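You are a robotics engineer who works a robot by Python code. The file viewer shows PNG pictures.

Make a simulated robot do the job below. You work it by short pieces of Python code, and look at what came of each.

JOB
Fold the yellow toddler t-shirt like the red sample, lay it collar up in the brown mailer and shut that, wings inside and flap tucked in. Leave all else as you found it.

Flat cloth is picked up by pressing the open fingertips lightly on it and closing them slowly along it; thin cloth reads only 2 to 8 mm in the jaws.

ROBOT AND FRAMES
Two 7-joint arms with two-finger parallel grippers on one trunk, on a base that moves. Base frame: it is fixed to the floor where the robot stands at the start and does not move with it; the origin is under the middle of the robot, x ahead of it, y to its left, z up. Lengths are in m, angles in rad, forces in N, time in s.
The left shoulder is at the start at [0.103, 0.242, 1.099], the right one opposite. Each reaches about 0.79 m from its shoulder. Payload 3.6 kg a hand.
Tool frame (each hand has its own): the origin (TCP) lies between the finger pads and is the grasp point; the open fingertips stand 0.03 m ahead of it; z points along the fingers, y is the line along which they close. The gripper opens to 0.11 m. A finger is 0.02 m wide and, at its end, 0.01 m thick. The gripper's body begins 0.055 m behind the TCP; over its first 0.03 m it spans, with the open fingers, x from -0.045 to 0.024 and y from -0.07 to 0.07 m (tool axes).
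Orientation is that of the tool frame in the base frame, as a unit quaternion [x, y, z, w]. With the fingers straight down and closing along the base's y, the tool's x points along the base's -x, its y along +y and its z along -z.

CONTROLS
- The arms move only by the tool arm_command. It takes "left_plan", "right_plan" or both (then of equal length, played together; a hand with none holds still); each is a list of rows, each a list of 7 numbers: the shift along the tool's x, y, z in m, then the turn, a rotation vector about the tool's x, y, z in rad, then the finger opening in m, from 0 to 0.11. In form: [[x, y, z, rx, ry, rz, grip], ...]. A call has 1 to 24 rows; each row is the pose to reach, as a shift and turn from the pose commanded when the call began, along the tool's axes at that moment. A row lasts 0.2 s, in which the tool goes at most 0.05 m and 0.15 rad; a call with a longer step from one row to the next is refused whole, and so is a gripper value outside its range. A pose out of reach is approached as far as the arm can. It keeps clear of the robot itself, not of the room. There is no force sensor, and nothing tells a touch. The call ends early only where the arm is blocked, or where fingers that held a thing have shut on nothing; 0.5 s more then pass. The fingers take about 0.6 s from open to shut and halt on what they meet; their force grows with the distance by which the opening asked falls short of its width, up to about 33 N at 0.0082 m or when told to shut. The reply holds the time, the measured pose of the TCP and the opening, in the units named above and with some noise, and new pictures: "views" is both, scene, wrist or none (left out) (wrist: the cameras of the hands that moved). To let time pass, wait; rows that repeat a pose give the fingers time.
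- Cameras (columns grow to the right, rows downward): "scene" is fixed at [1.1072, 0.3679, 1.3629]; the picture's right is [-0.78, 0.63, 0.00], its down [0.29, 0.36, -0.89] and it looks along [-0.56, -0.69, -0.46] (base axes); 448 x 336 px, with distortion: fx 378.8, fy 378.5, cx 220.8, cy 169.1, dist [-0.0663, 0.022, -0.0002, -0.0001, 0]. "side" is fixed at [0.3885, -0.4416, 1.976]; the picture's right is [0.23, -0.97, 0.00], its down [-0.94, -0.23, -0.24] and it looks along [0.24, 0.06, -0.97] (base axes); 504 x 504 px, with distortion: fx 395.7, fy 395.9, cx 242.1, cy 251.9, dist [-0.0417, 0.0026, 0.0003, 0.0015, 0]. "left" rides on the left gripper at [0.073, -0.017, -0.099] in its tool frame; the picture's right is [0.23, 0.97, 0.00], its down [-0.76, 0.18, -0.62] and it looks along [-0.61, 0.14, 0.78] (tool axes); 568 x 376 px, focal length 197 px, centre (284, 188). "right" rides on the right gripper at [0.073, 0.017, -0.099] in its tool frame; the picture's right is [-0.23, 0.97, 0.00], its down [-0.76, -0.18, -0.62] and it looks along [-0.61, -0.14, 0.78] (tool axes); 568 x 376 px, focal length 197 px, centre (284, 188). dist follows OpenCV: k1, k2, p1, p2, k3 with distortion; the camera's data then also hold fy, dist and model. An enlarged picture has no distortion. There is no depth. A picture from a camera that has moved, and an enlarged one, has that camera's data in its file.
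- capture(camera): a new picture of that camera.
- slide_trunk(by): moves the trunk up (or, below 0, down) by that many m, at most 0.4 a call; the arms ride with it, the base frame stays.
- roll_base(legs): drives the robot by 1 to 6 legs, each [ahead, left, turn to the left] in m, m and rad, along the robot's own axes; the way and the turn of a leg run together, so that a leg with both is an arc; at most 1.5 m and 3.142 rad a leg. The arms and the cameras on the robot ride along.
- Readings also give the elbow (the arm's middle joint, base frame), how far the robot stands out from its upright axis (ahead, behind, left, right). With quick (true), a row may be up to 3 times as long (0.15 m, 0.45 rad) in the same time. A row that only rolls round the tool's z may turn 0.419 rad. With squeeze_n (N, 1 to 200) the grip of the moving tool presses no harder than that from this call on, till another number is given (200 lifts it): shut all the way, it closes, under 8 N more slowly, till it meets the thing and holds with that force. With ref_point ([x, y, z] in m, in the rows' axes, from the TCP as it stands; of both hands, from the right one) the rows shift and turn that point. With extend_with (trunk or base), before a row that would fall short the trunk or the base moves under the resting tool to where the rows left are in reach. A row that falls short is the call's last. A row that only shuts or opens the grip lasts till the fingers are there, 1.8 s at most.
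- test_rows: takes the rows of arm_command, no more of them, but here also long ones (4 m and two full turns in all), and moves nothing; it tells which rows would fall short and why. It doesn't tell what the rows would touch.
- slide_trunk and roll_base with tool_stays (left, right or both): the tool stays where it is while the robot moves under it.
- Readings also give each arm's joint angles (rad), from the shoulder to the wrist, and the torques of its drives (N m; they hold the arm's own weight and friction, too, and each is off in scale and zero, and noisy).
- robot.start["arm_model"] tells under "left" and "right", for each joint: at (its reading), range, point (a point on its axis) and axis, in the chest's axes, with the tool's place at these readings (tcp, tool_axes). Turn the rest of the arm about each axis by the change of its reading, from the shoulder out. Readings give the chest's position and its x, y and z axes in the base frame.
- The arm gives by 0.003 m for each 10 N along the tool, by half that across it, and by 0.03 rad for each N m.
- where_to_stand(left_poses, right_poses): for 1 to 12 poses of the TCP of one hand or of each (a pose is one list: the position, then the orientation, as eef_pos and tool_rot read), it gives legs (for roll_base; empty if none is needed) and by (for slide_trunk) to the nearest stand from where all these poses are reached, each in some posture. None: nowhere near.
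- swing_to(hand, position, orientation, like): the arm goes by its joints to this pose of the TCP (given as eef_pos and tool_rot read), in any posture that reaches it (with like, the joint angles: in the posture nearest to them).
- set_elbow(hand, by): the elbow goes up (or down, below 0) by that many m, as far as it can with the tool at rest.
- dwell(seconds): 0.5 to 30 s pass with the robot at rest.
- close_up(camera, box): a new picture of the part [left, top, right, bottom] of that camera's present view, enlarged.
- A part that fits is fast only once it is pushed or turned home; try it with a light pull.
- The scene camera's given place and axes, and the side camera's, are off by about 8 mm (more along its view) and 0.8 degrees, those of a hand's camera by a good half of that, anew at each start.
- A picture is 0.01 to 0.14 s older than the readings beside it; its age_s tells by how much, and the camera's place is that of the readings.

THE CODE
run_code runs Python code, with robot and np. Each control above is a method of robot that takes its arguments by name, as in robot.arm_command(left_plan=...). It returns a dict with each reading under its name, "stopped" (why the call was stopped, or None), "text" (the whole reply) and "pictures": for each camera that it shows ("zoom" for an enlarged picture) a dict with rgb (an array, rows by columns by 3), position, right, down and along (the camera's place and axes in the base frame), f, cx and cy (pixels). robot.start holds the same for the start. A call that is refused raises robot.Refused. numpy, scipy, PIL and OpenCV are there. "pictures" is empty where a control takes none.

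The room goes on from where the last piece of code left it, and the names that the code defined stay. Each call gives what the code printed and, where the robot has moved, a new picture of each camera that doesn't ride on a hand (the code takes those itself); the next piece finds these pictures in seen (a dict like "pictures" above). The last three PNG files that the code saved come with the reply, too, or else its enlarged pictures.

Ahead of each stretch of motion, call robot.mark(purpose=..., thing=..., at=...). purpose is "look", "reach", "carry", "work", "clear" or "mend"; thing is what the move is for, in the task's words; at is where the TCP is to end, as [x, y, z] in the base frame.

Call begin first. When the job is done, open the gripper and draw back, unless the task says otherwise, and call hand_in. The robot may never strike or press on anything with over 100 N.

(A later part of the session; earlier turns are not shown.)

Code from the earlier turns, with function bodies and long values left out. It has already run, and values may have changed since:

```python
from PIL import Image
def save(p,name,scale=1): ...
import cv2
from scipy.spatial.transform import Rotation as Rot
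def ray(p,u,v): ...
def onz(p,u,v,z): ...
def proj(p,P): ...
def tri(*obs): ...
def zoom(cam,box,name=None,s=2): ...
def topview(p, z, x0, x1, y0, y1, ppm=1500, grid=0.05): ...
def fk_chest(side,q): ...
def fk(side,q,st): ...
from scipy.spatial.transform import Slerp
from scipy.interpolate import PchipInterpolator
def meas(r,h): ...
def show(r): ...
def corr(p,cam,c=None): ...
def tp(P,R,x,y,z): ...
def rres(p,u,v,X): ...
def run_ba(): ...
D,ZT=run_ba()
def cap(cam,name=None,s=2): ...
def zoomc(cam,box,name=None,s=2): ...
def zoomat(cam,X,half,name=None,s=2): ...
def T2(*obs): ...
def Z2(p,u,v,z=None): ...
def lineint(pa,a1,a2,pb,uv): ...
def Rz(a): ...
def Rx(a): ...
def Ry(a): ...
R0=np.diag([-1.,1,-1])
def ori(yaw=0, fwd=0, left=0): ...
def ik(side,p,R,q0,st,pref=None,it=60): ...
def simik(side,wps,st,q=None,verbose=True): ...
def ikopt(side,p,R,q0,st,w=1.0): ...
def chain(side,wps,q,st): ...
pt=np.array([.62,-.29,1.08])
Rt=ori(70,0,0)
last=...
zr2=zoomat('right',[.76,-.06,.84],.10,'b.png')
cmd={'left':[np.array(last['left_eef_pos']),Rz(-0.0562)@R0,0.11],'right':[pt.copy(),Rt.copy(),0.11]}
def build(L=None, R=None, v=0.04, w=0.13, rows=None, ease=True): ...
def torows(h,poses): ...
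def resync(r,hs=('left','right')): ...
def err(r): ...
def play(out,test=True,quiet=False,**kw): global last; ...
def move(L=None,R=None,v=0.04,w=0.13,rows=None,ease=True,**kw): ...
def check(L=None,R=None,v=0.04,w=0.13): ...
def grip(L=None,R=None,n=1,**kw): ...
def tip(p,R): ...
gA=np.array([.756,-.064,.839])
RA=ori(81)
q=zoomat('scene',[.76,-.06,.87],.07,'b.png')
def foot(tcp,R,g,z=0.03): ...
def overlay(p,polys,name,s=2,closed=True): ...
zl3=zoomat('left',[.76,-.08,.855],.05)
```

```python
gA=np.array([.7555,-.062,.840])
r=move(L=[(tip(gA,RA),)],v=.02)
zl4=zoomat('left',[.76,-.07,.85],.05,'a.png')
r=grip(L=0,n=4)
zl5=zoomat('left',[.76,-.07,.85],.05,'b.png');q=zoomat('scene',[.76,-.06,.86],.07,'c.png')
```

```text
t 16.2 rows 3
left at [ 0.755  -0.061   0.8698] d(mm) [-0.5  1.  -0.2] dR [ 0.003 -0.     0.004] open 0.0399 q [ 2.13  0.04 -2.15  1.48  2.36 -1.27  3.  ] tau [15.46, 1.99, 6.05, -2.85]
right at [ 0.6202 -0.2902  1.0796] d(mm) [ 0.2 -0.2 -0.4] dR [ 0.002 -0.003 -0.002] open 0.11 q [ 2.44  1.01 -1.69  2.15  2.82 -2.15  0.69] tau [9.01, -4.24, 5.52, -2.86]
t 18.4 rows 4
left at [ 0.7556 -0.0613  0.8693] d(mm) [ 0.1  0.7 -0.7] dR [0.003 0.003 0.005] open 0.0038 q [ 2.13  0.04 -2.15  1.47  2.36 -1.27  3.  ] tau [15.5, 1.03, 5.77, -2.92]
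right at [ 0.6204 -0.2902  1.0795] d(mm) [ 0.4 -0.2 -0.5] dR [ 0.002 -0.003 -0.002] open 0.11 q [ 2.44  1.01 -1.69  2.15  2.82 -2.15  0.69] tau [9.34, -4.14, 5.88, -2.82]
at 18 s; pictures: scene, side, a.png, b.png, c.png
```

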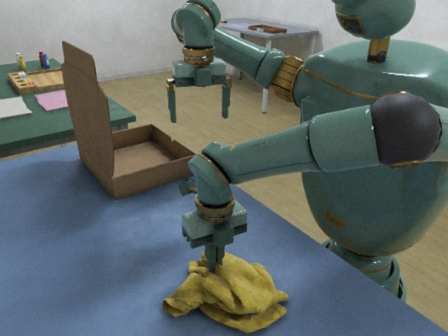

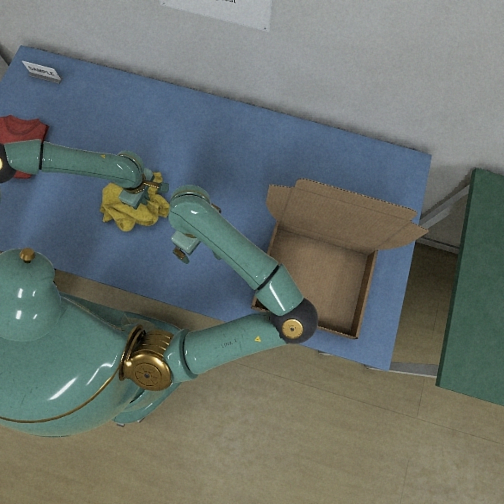

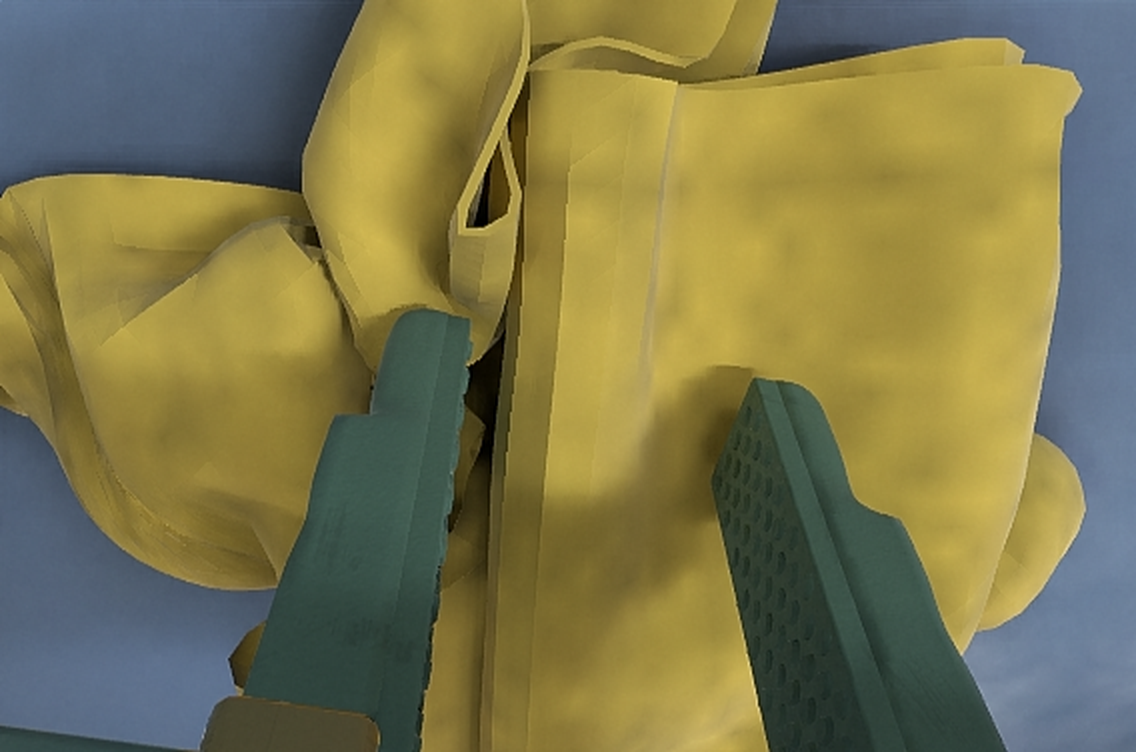

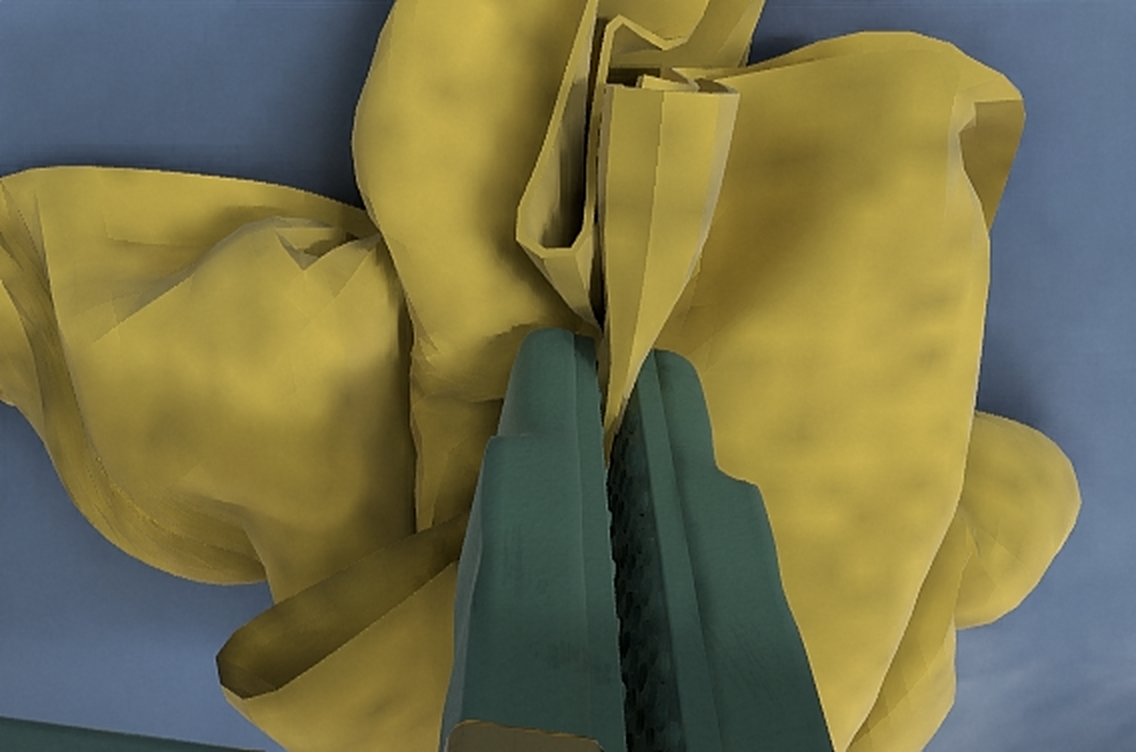

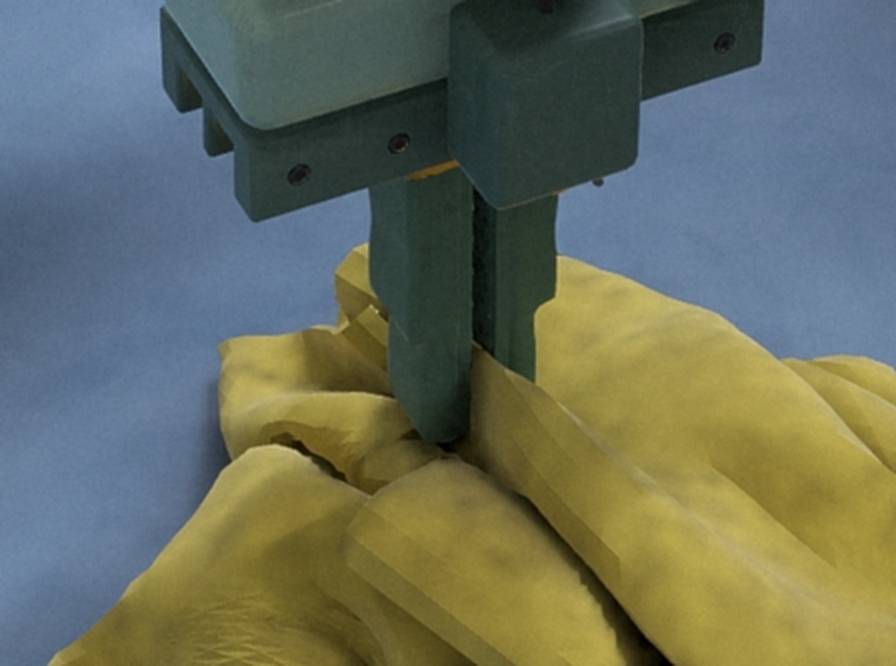

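```python
robot.mark(purpose='work',thing='yellow toddler t-shirt',at=[.64,-.03,.97])
r=move(L=[([.73,-.06,.93],ori(72)),([.64,-.03,.97],ori(50))],v=.03)
a=zoomat('side',[.74,-.03,.85],.19,'a.png');b=zoomat('scene',[.74,-.03,.87],.14,'b.png');c=zoomat('right',[.74,-.06,.84],.14,'c.png')
```

```text
t 20.1 rows 6
left at [ 0.64   -0.0305  0.9705] d(mm) [ 0.  -0.5  0.5] dR [ 0.007 -0.001  0.001] open 0.0038 q [ 2.39  0.23 -1.95  1.99  2.43 -1.39  2.82] tau [11.83, 1.22, 6.21, -3.37]
right at [ 0.6209 -0.2904  1.0796] d(mm) [ 0.9 -0.4 -0.4] dR [ 0.002 -0.003 -0.003] open 0.11 q [ 2.44  1.01 -1.69  2.15  2.82 -2.15  0.69] tau [9.95, -4.72, 5.71, -2.55]
at 21 s; pictures: scene, side, a.png, b.png, c.png
```

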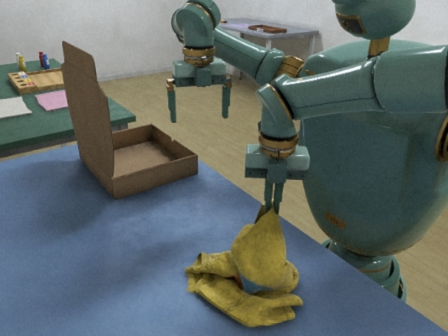

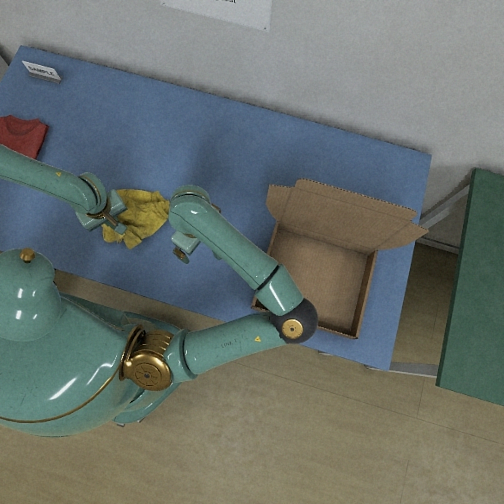

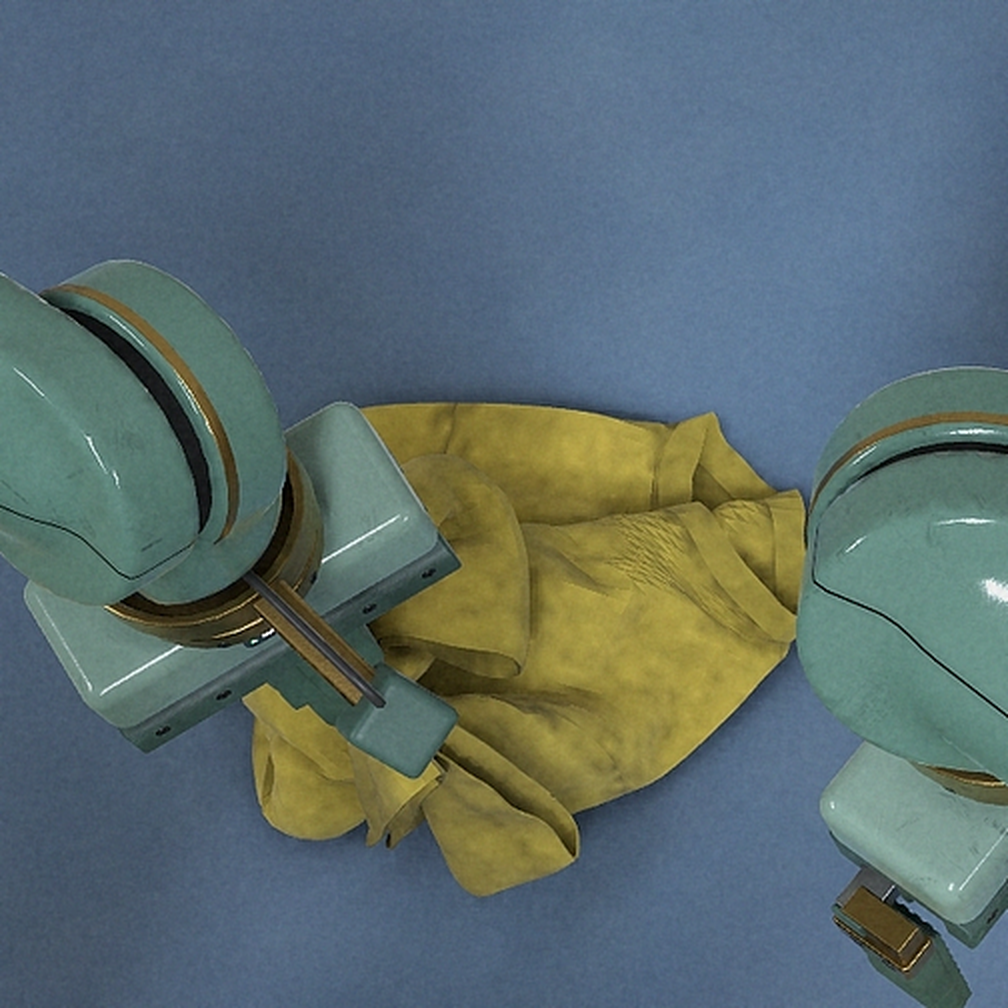

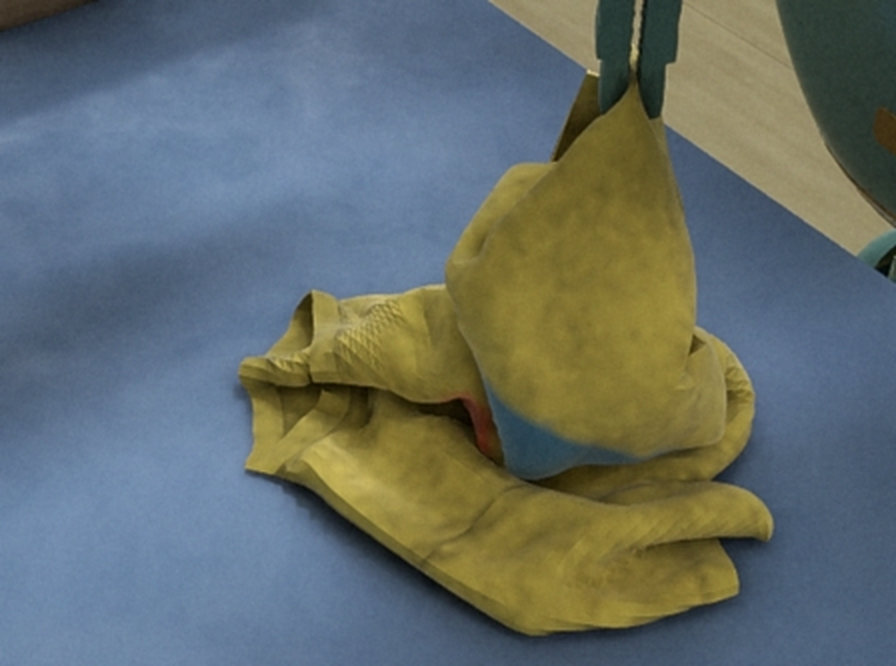

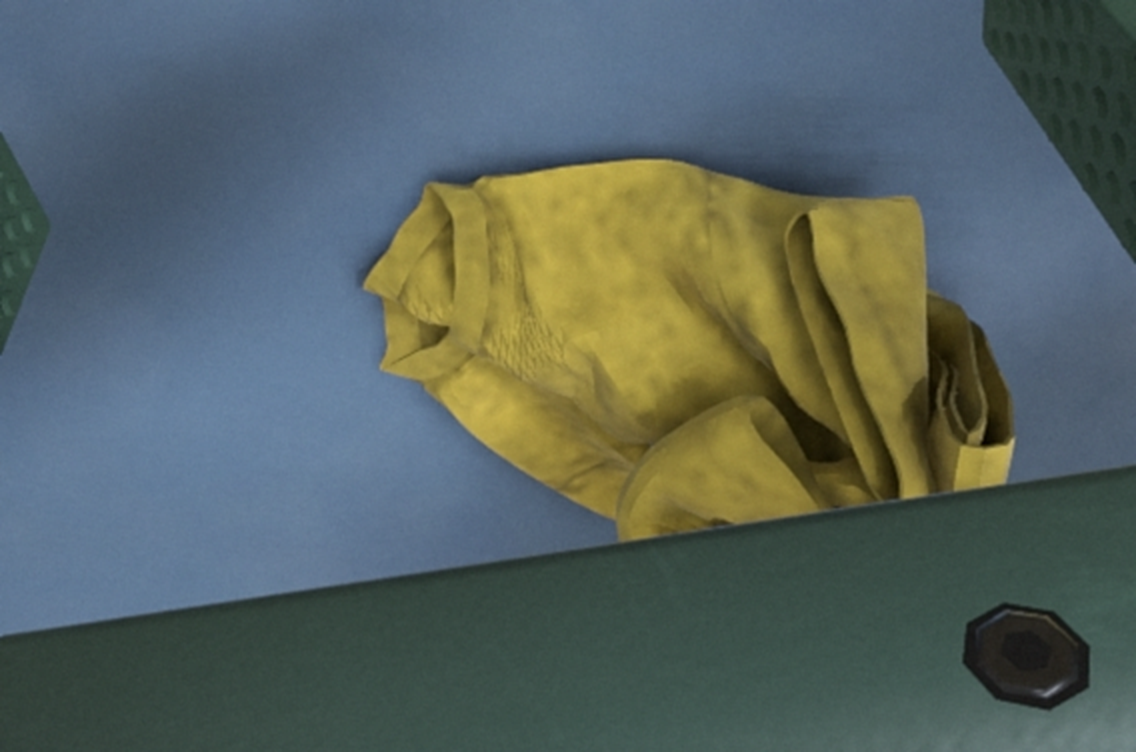

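```python
pl2=cap('left','a.png');d=zoomat('left',[.66,-.05,.88],.11,'b.png');e=zoomat('side',[.68,-.04,.87],.11,'c.png')
```

```text
at 21 s; pictures: a.png, b.png, c.png
```

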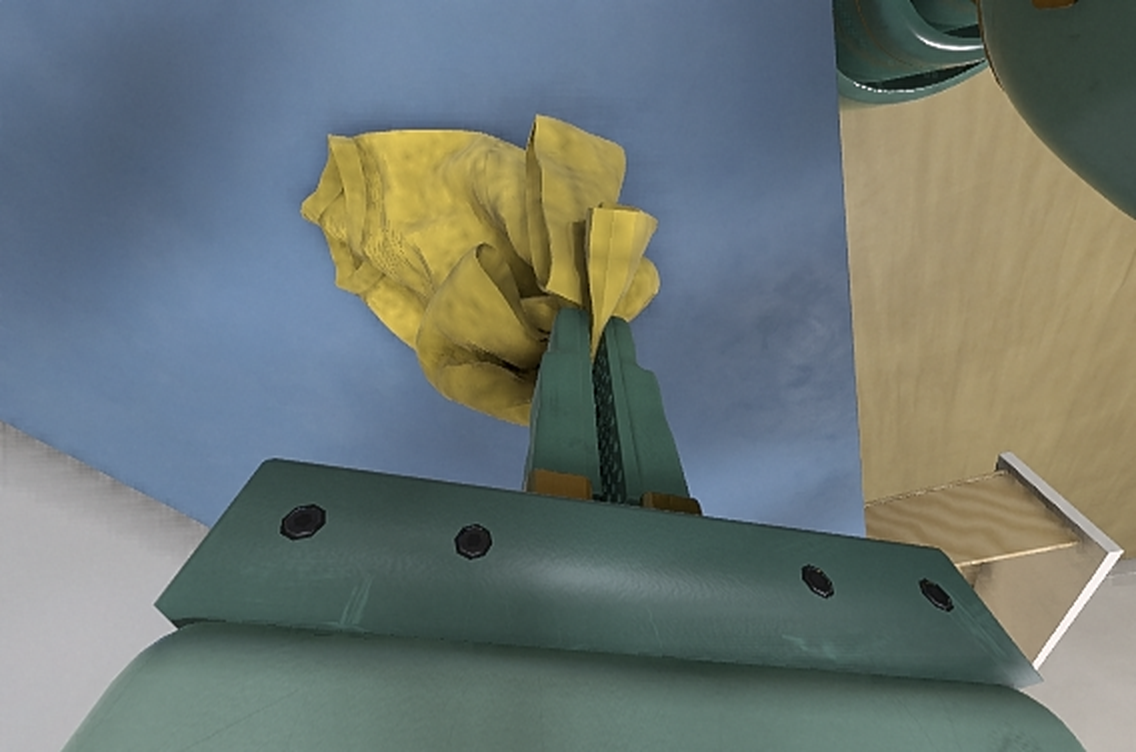

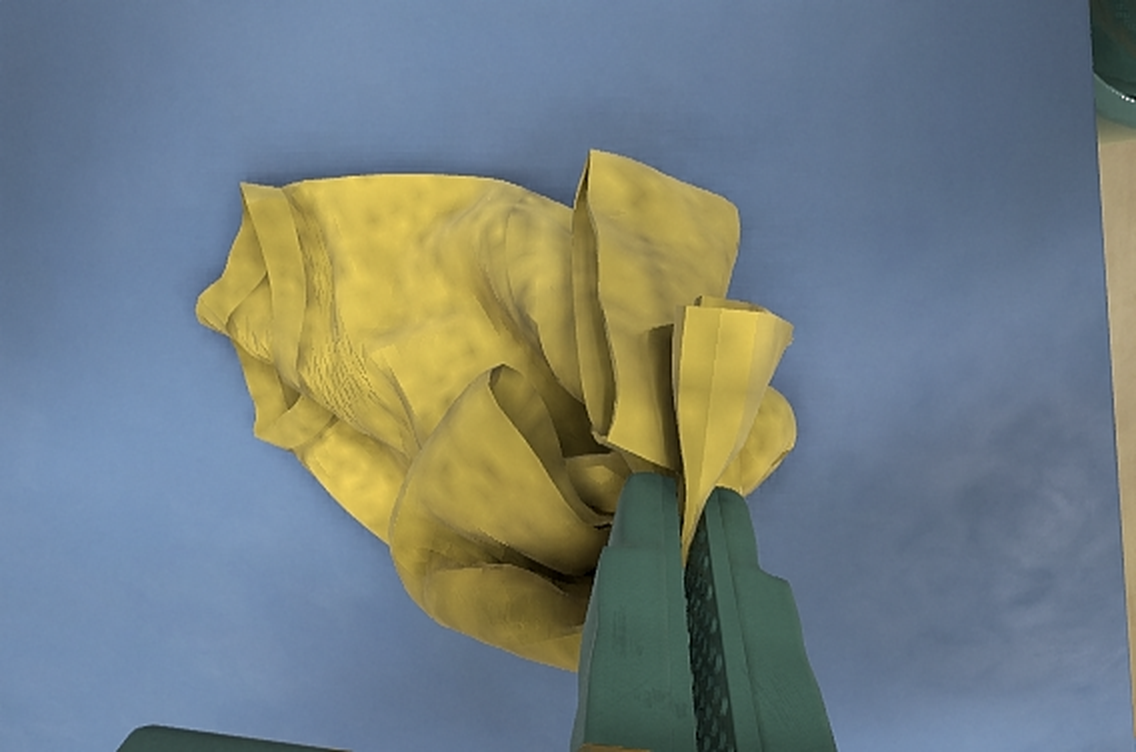

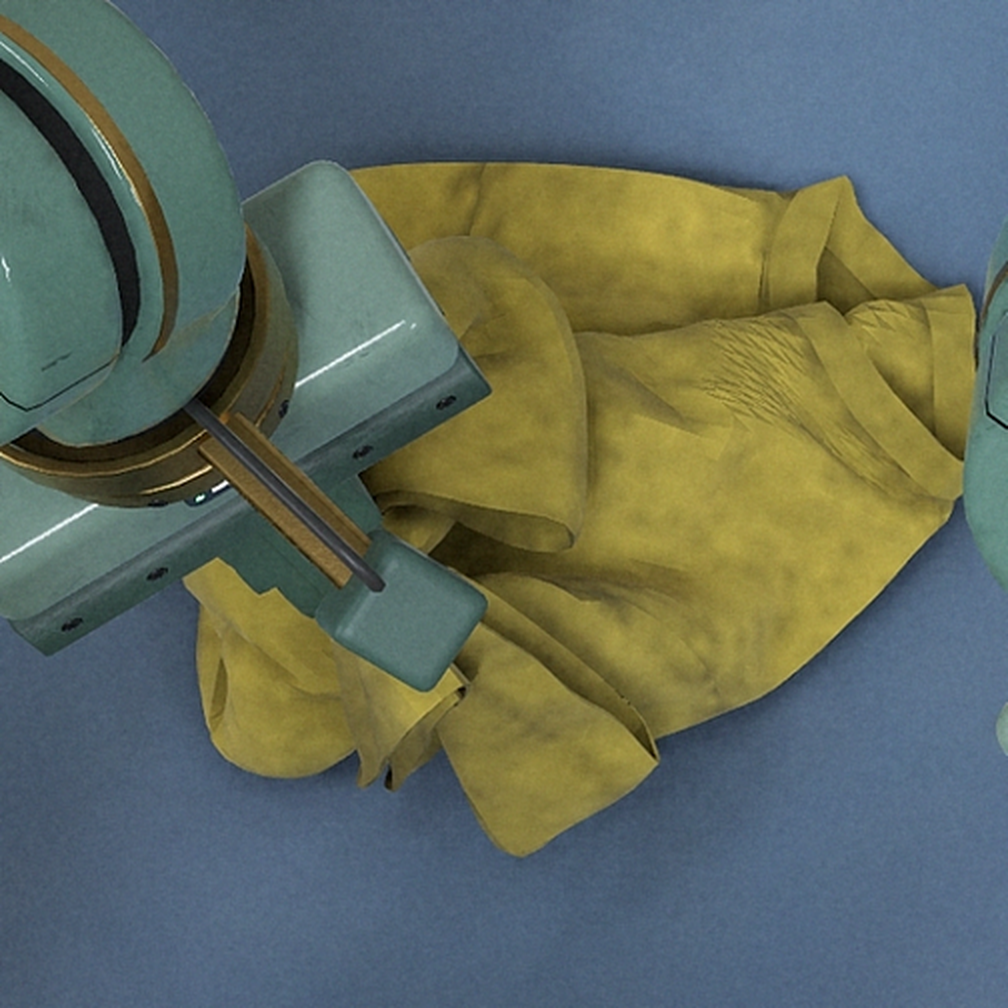

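```python
print('D',T2((e,572,547),(d,500,366),(c,762,398)))
print('D side pts',T2((e,583,400),(d,410,470)), T2((e,385,500),(d,605,520)))
print('collar tips',T2((e,847,177),(d,256,436),(c,381,369),(b,247,468)),T2((d,241,183),(c,428,183),(b,313,291)))
print('sleeve near',T2((e,659,762),(d,591,150),(c,806,210)),T2((e,520,856),(d,735,205),(c,915,198)))
print('far shoulder',T2((e,487,164),(b,425,560)))
f=zoomat('left',[.73,-.03,.86],.06,'a.png');g=zoomat('right',[.73,-.03,.86],.07,'b.png')
```

```text
D (array([ 0.6689, -0.0661,  0.8952]), [0.0013, 0.0007, 0.0009])
D side pts (array([ 0.7042, -0.0584,  0.9014]), [0.002, 0.002]) (array([ 0.6616, -0.0275,  0.9206]), [0.001, 0.001])
collar tips (array([ 0.8137, -0.0758,  0.8012]), [0.0021, 0.0025, 0.0042, 0.0008]) (array([ 0.7359, -0.1406,  0.8123]), [0.0034, 0.0075, 0.0055])
sleeve near (array([ 0.63  , -0.0902,  0.853 ]), [0.0015, 0.001, 0.0024]) (array([ 0.6021, -0.0559,  0.8321]), [0.0015, 0.0008, 0.0023])
far shoulder (array([0.7896, 0.0163, 0.8112]), [0.0008, 0.0008])
at 21 s; pictures: a.png, b.png
```

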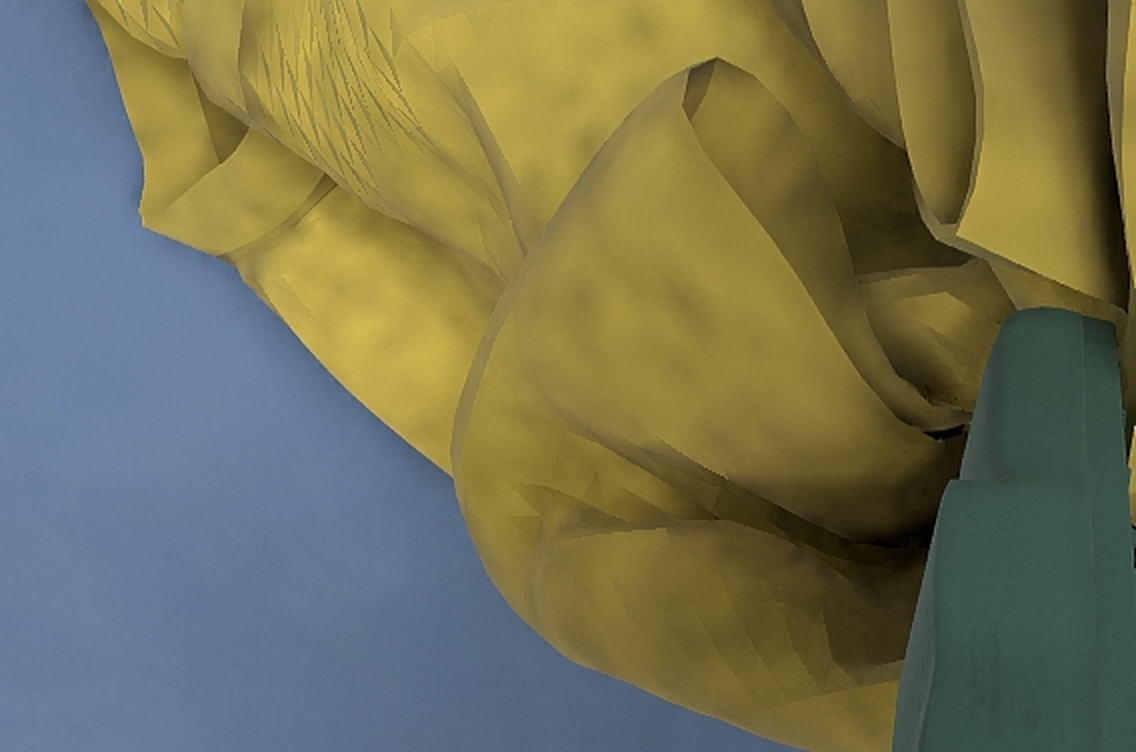

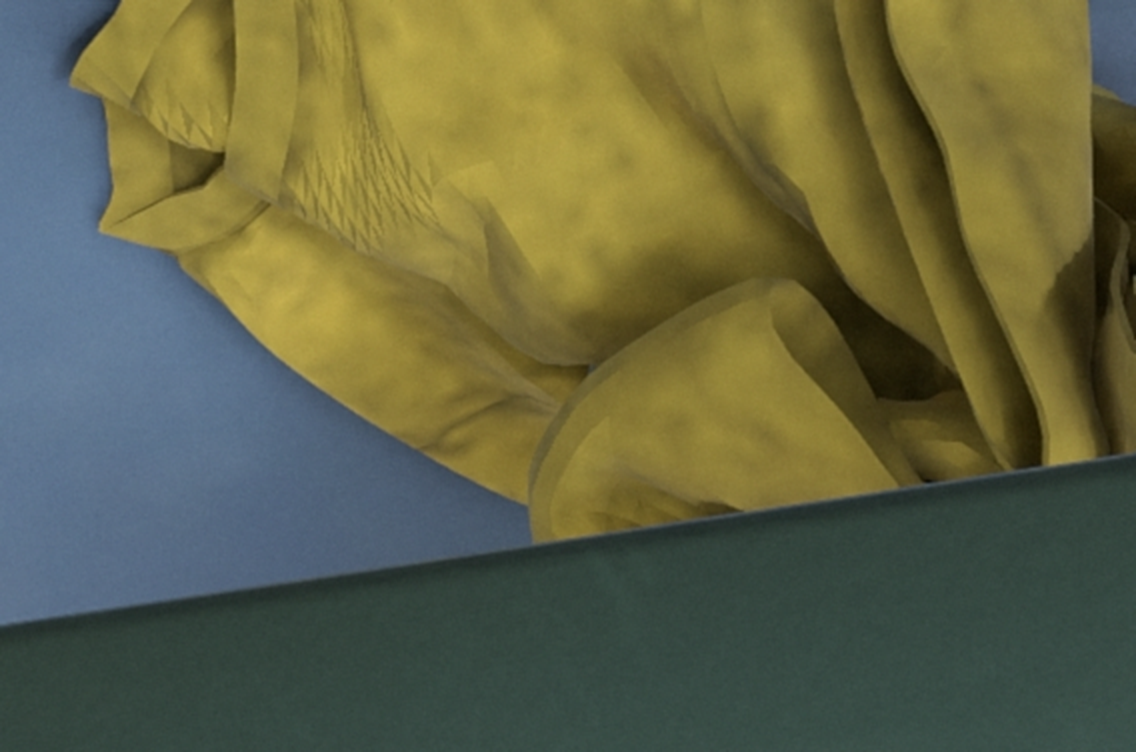

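```python
print('up',T2((f,685,105),(g,772,320),(e,570,522)))
print('mid',T2((f,716,58),(g,785,278),(e,575,547)))
print('low',T2((f,752,72),(g,803,286)))
def curve_tri(pa,ptsa,pb,polyb):
    # for each point in picture a, the best match along the polyline in picture b
    pl=np.array(polyb,float);dd=np.r_[0,np.cumsum(np.linalg.norm(np.diff(pl,axis=0),axis=1))];s=np.linspace(0,dd[-1],150)
    Q=np.stack([np.interp(s,dd,pl[:,0]),np.interp(s,dd,pl[:,1])],1)
    for a in ptsa:
        rs=[T2((pa,*a),(pb,*b)) for b in Q];i=int(np.argmin([x[1][0] for x in rs]));print(a,Q[i].round(),rs[i])
print('seam');curve_tri(e,[(583,480),(585,420),(578,350),(545,280)],f,[(690,68),(600,160),(520,265),(470,370),(452,460),(470,550),(530,635)])
print('upper hem');curve_tri(f,[(760,215),(860,375)],e,[(570,522),(500,510),(400,492)])
print('lower hem');curve_tri(f,[(820,170),(860,285)],e,[(575,547),(510,547),(455,525),(400,508)])
RD=Rz(np.radians(14))@ori(0,0,68)
gD=np.array([.688,-.043,.897])
check(R=[(tip(gD,RD)-.07*RD[:,2]+[0,0,.0],RD,.045),(tip(gD,RD),)])
overlay(e,foot(tip(gD,RD),RD,.045)+foot(tip(gD,RD),RD,.045,0),'a.png');overlay(f,foot(tip(gD,RD),RD,.045)+foot(tip(gD,RD),RD,.045,0),'b.png')
```

```text
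up (array([ 0.6738, -0.0647,  0.899 ]), [0.0013, 0.0019, 0.0014])
mid (array([ 0.6696, -0.0657,  0.8926]), [0.0009, 0.0015, 0.0014])
low (array([ 0.6684, -0.0613,  0.892 ]), [0.0014, 0.0014])
seam
(583, 480) [618. 141.] (array([ 0.6874, -0.0615,  0.8867]), [0.0, 0.0])
(585, 420) [548. 228.] (array([ 0.7035, -0.0565,  0.8842]), [0.0, 0.0])
(578, 350) [488. 332.] (array([ 0.7218, -0.0485,  0.8817]), [0.0001, 0.0001])
(545, 280) [454. 468.] (array([ 0.7357, -0.0373,  0.8891]), [0.0001, 0.0001])
upper hem
(760, 215) [503. 510.] (array([ 0.6691, -0.0528,  0.9099]), [0.0, 0.0])
(860, 375) [423. 496.] (array([ 0.6635, -0.0394,  0.9276]), [0.0, 0.0])
lower hem
(820, 170) [498. 542.] (array([ 0.6619, -0.0527,  0.9063]), [0.0, 0.0])
(860, 285) [449. 523.] (array([ 0.6596, -0.0459,  0.923 ]), [0.0, 0.0])
15 rows: every row is in reach
at 21 s; pictures: scene, side, a.png, b.png
```

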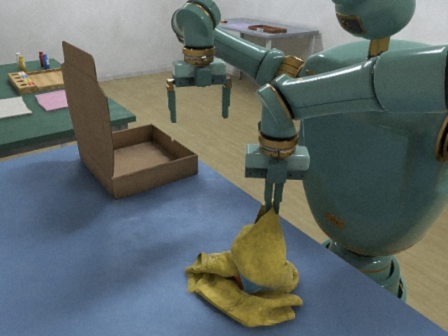

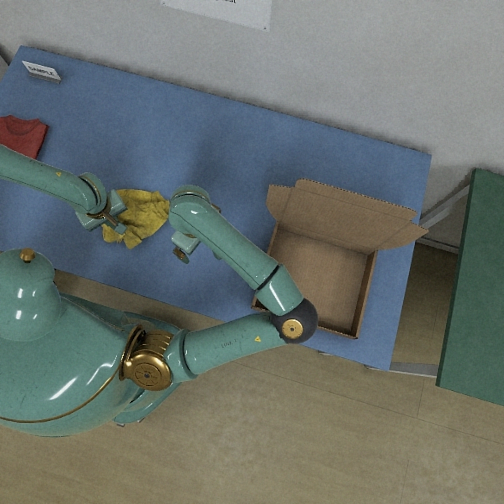

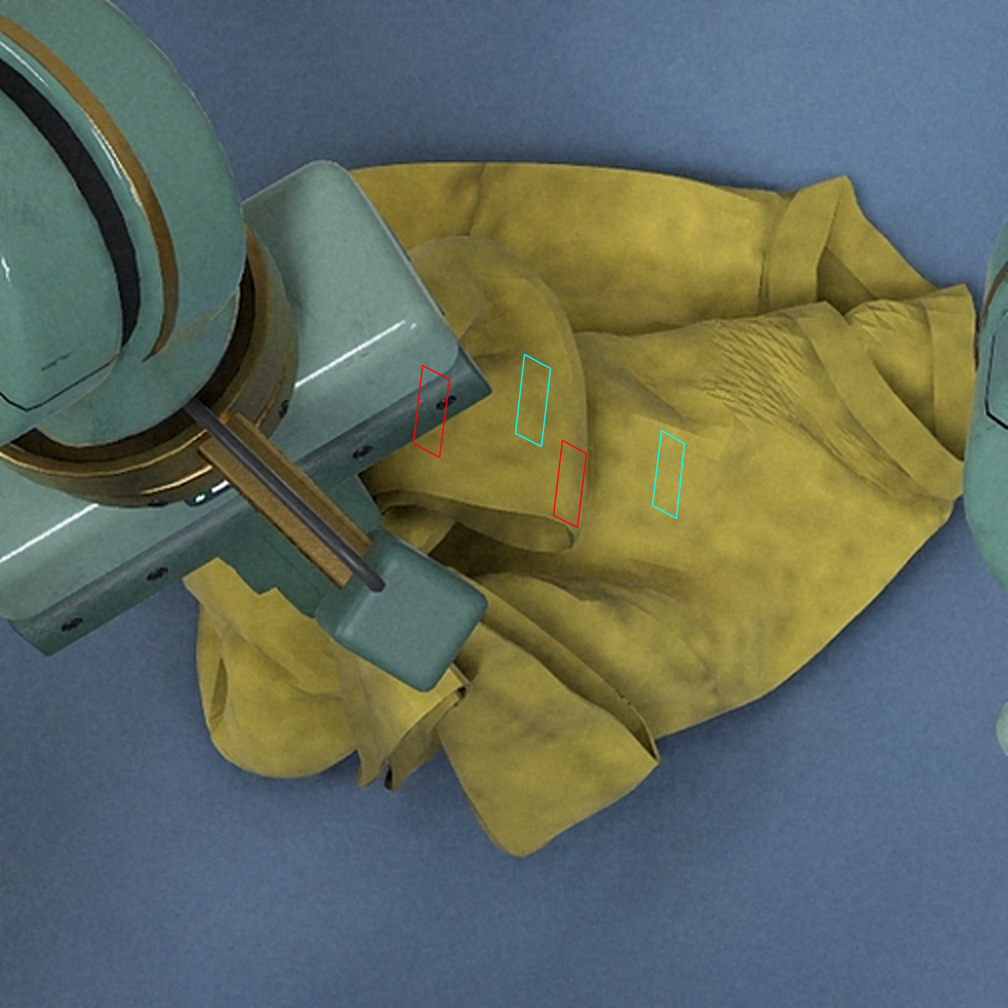

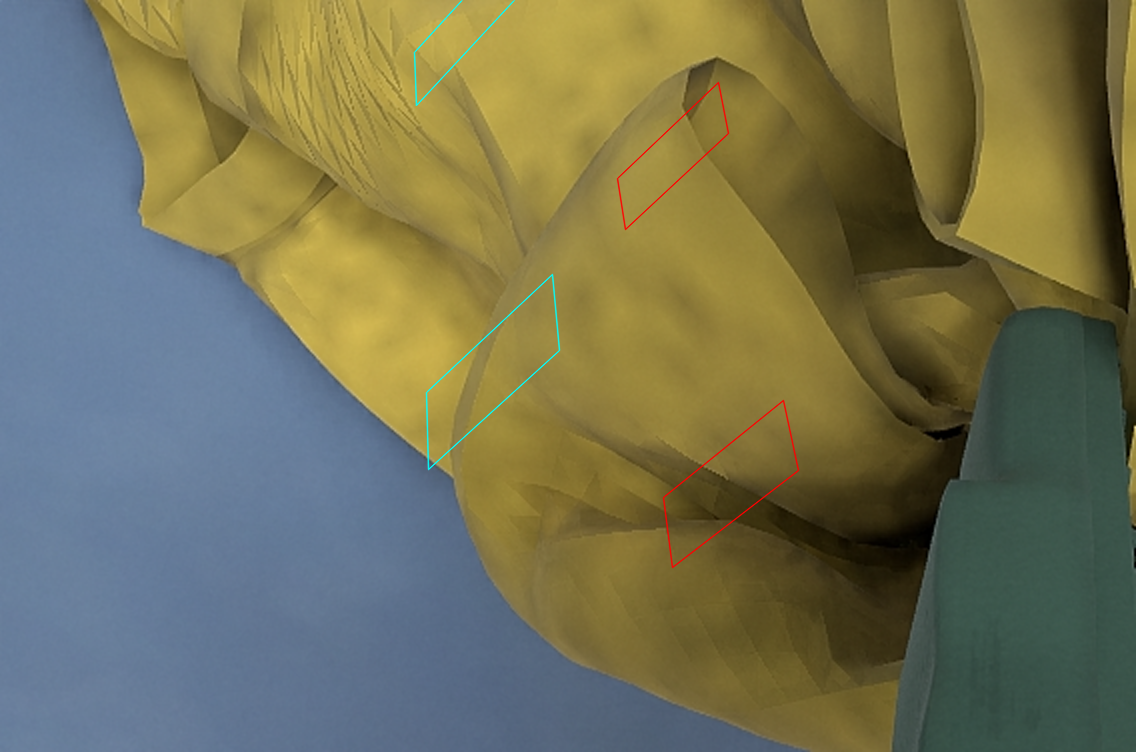

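```python
RD=Rz(np.radians(16))@ori(0,0,77)
gD=np.array([.687,-.038,.898])
pre=tip(gD,RD)-.055*RD[:,2]
check(R=[(pre+[.02,-.07,.05],Rz(np.radians(25))@ori(10,0,55),.06),(pre,RD,.055),(tip(gD,RD),)])
robot.mark(purpose='reach',thing='yellow toddler t-shirt',at=tip(gD,RD).tolist())
r=move(R=[(pre+[.02,-.07,.05],Rz(np.radians(25))@ori(10,0,55),.06),(pre,RD,.055)])
g=zoomat('right',[.69,-.06,.89],.075);overlay(g,foot(tip(gD,RD),RD,.055)+[np.array([[.6696,-.0657,.8926],[.6874,-.0615,.8867],[.7035,-.0565,.8842]])],'a.png')
b=zoomat('scene',[.69,-.08,.92],.12,'b.png')
```

```text
15 rows: every row is in reach
t 24.6 rows 14
left at [ 0.6399 -0.0303  0.9703] d(mm) [-0.1 -0.3  0.3] dR [ 0.007 -0.001  0.003] open 0.0038 q [ 2.39  0.23 -1.94  1.99  2.43 -1.4   2.82] tau [12.07, 1.08, 6.18, -3.22]
right at [ 0.7057 -0.1188  0.9165] d(mm) [ 0.6  0.  -0.6] dR [-0.004  0.001  0.004] open 0.0561 q [ 1.17  0.76 -1.12  1.7   2.75 -1.23  0.52] tau [13.3, 1.56, 6.6, 2.43]
at 25 s; pictures: scene, side, a.png, b.png
```

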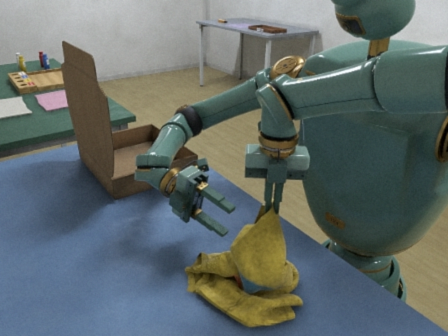

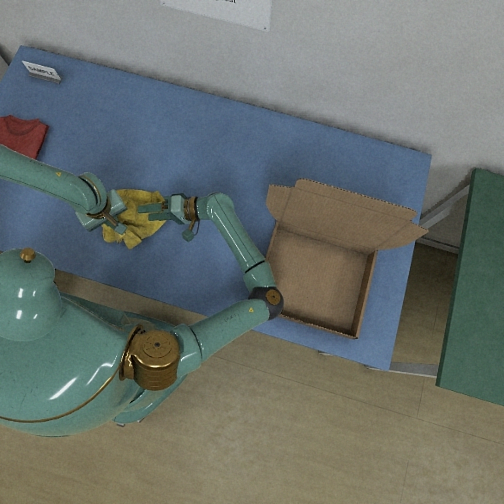

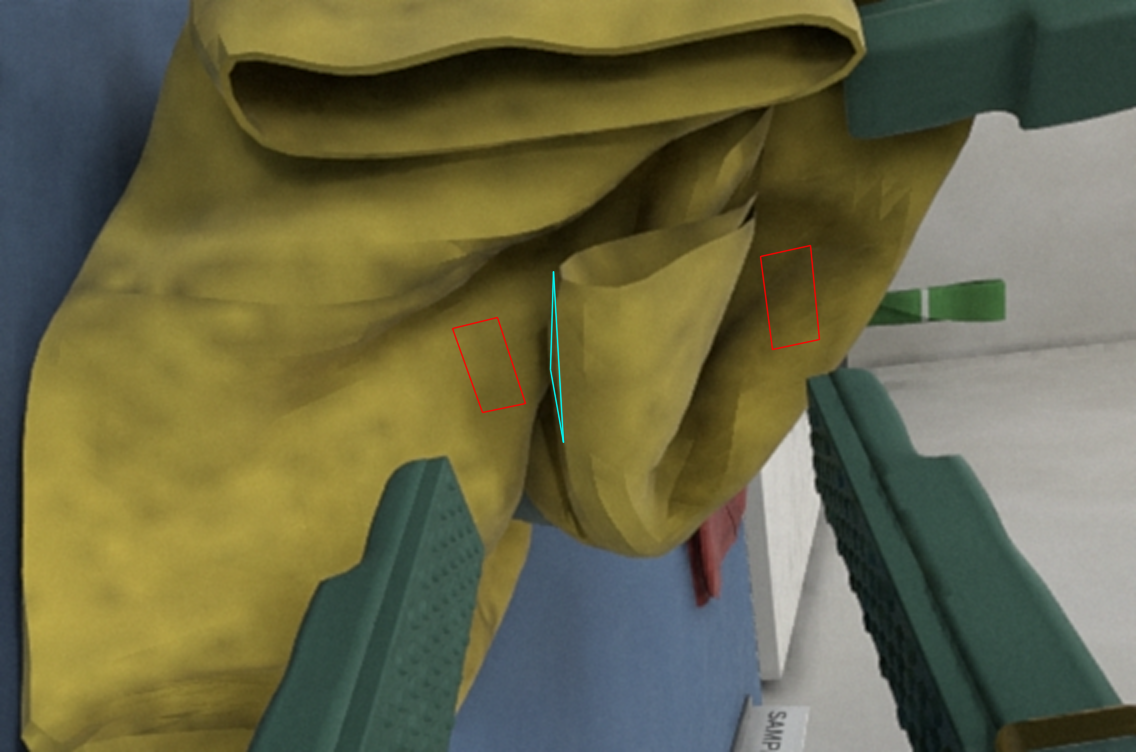

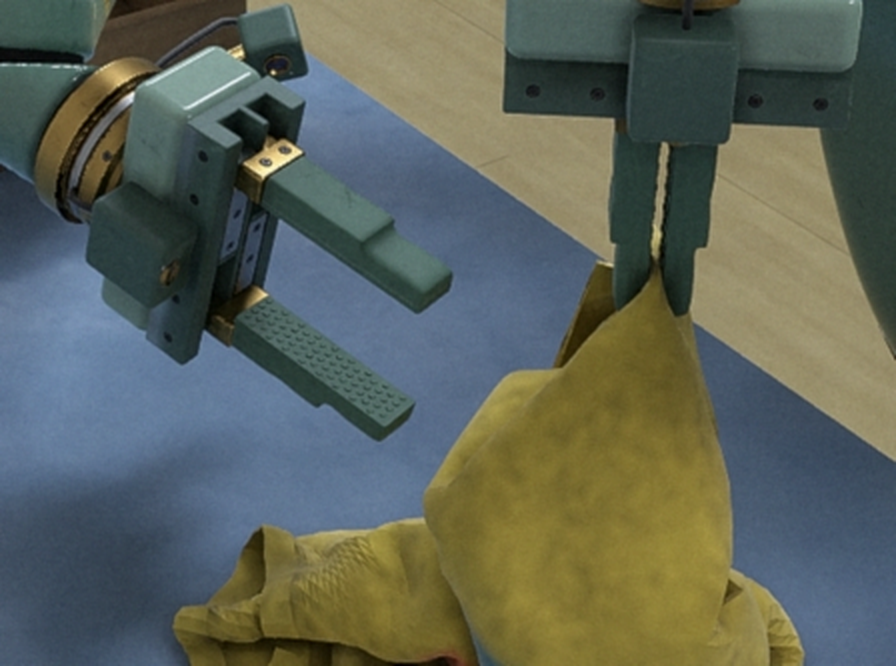

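```python
print(last['right_elbow'])
r=move(R=[(tip(gD,RD),)],v=.02)
g=zoomat('right',[.69,-.05,.895],.06,'a.png')
r=grip(R=0,n=4);print(last['right_elbow'])
g=zoomat('right',[.69,-.05,.895],.06,'b.png');b=zoomat('scene',[.69,-.05,.9],.1,'c.png')
```

```text
[0.5209, -0.4811, 0.9631]
t 25.6 rows 3
left at [ 0.6397 -0.0305  0.9703] d(mm) [-0.3 -0.5  0.3] dR [ 0.007 -0.001  0.003] open 0.0038 q [ 2.39  0.23 -1.95  1.99  2.43 -1.39  2.82] tau [12.02, 2.05, 6.34, -3.31]
right at [ 0.6939 -0.0663  0.9044] d(mm) [ 0.5  0.2 -0.3] dR [-0.004  0.001  0.004] open 0.0561 q [ 1.11  0.65 -1.1   1.73  2.57 -1.13  0.58] tau [13.0, 1.09, 6.45, 3.72]
t 32.6 rows 4
left at [ 0.6398 -0.0303  0.9702] d(mm) [-0.2 -0.3  0.2] dR [ 0.007 -0.001  0.003] open 0.0038 q [ 2.39  0.23 -1.95  1.99  2.43 -1.39  2.82] tau [11.87, 1.56, 6.27, -3.24]
right at [ 0.6942 -0.0664  0.9043] d(mm) [ 0.8  0.1 -0.4] dR [-0.002  0.004  0.003] open 0.0055 q [ 1.1   0.64 -1.1   1.73  2.58 -1.13  0.58] tau [12.82, 1.59, 6.4, 3.36]
[0.53, -0.4518, 0.9389]
at 33 s; pictures: scene, side, a.png, b.png, c.png
```

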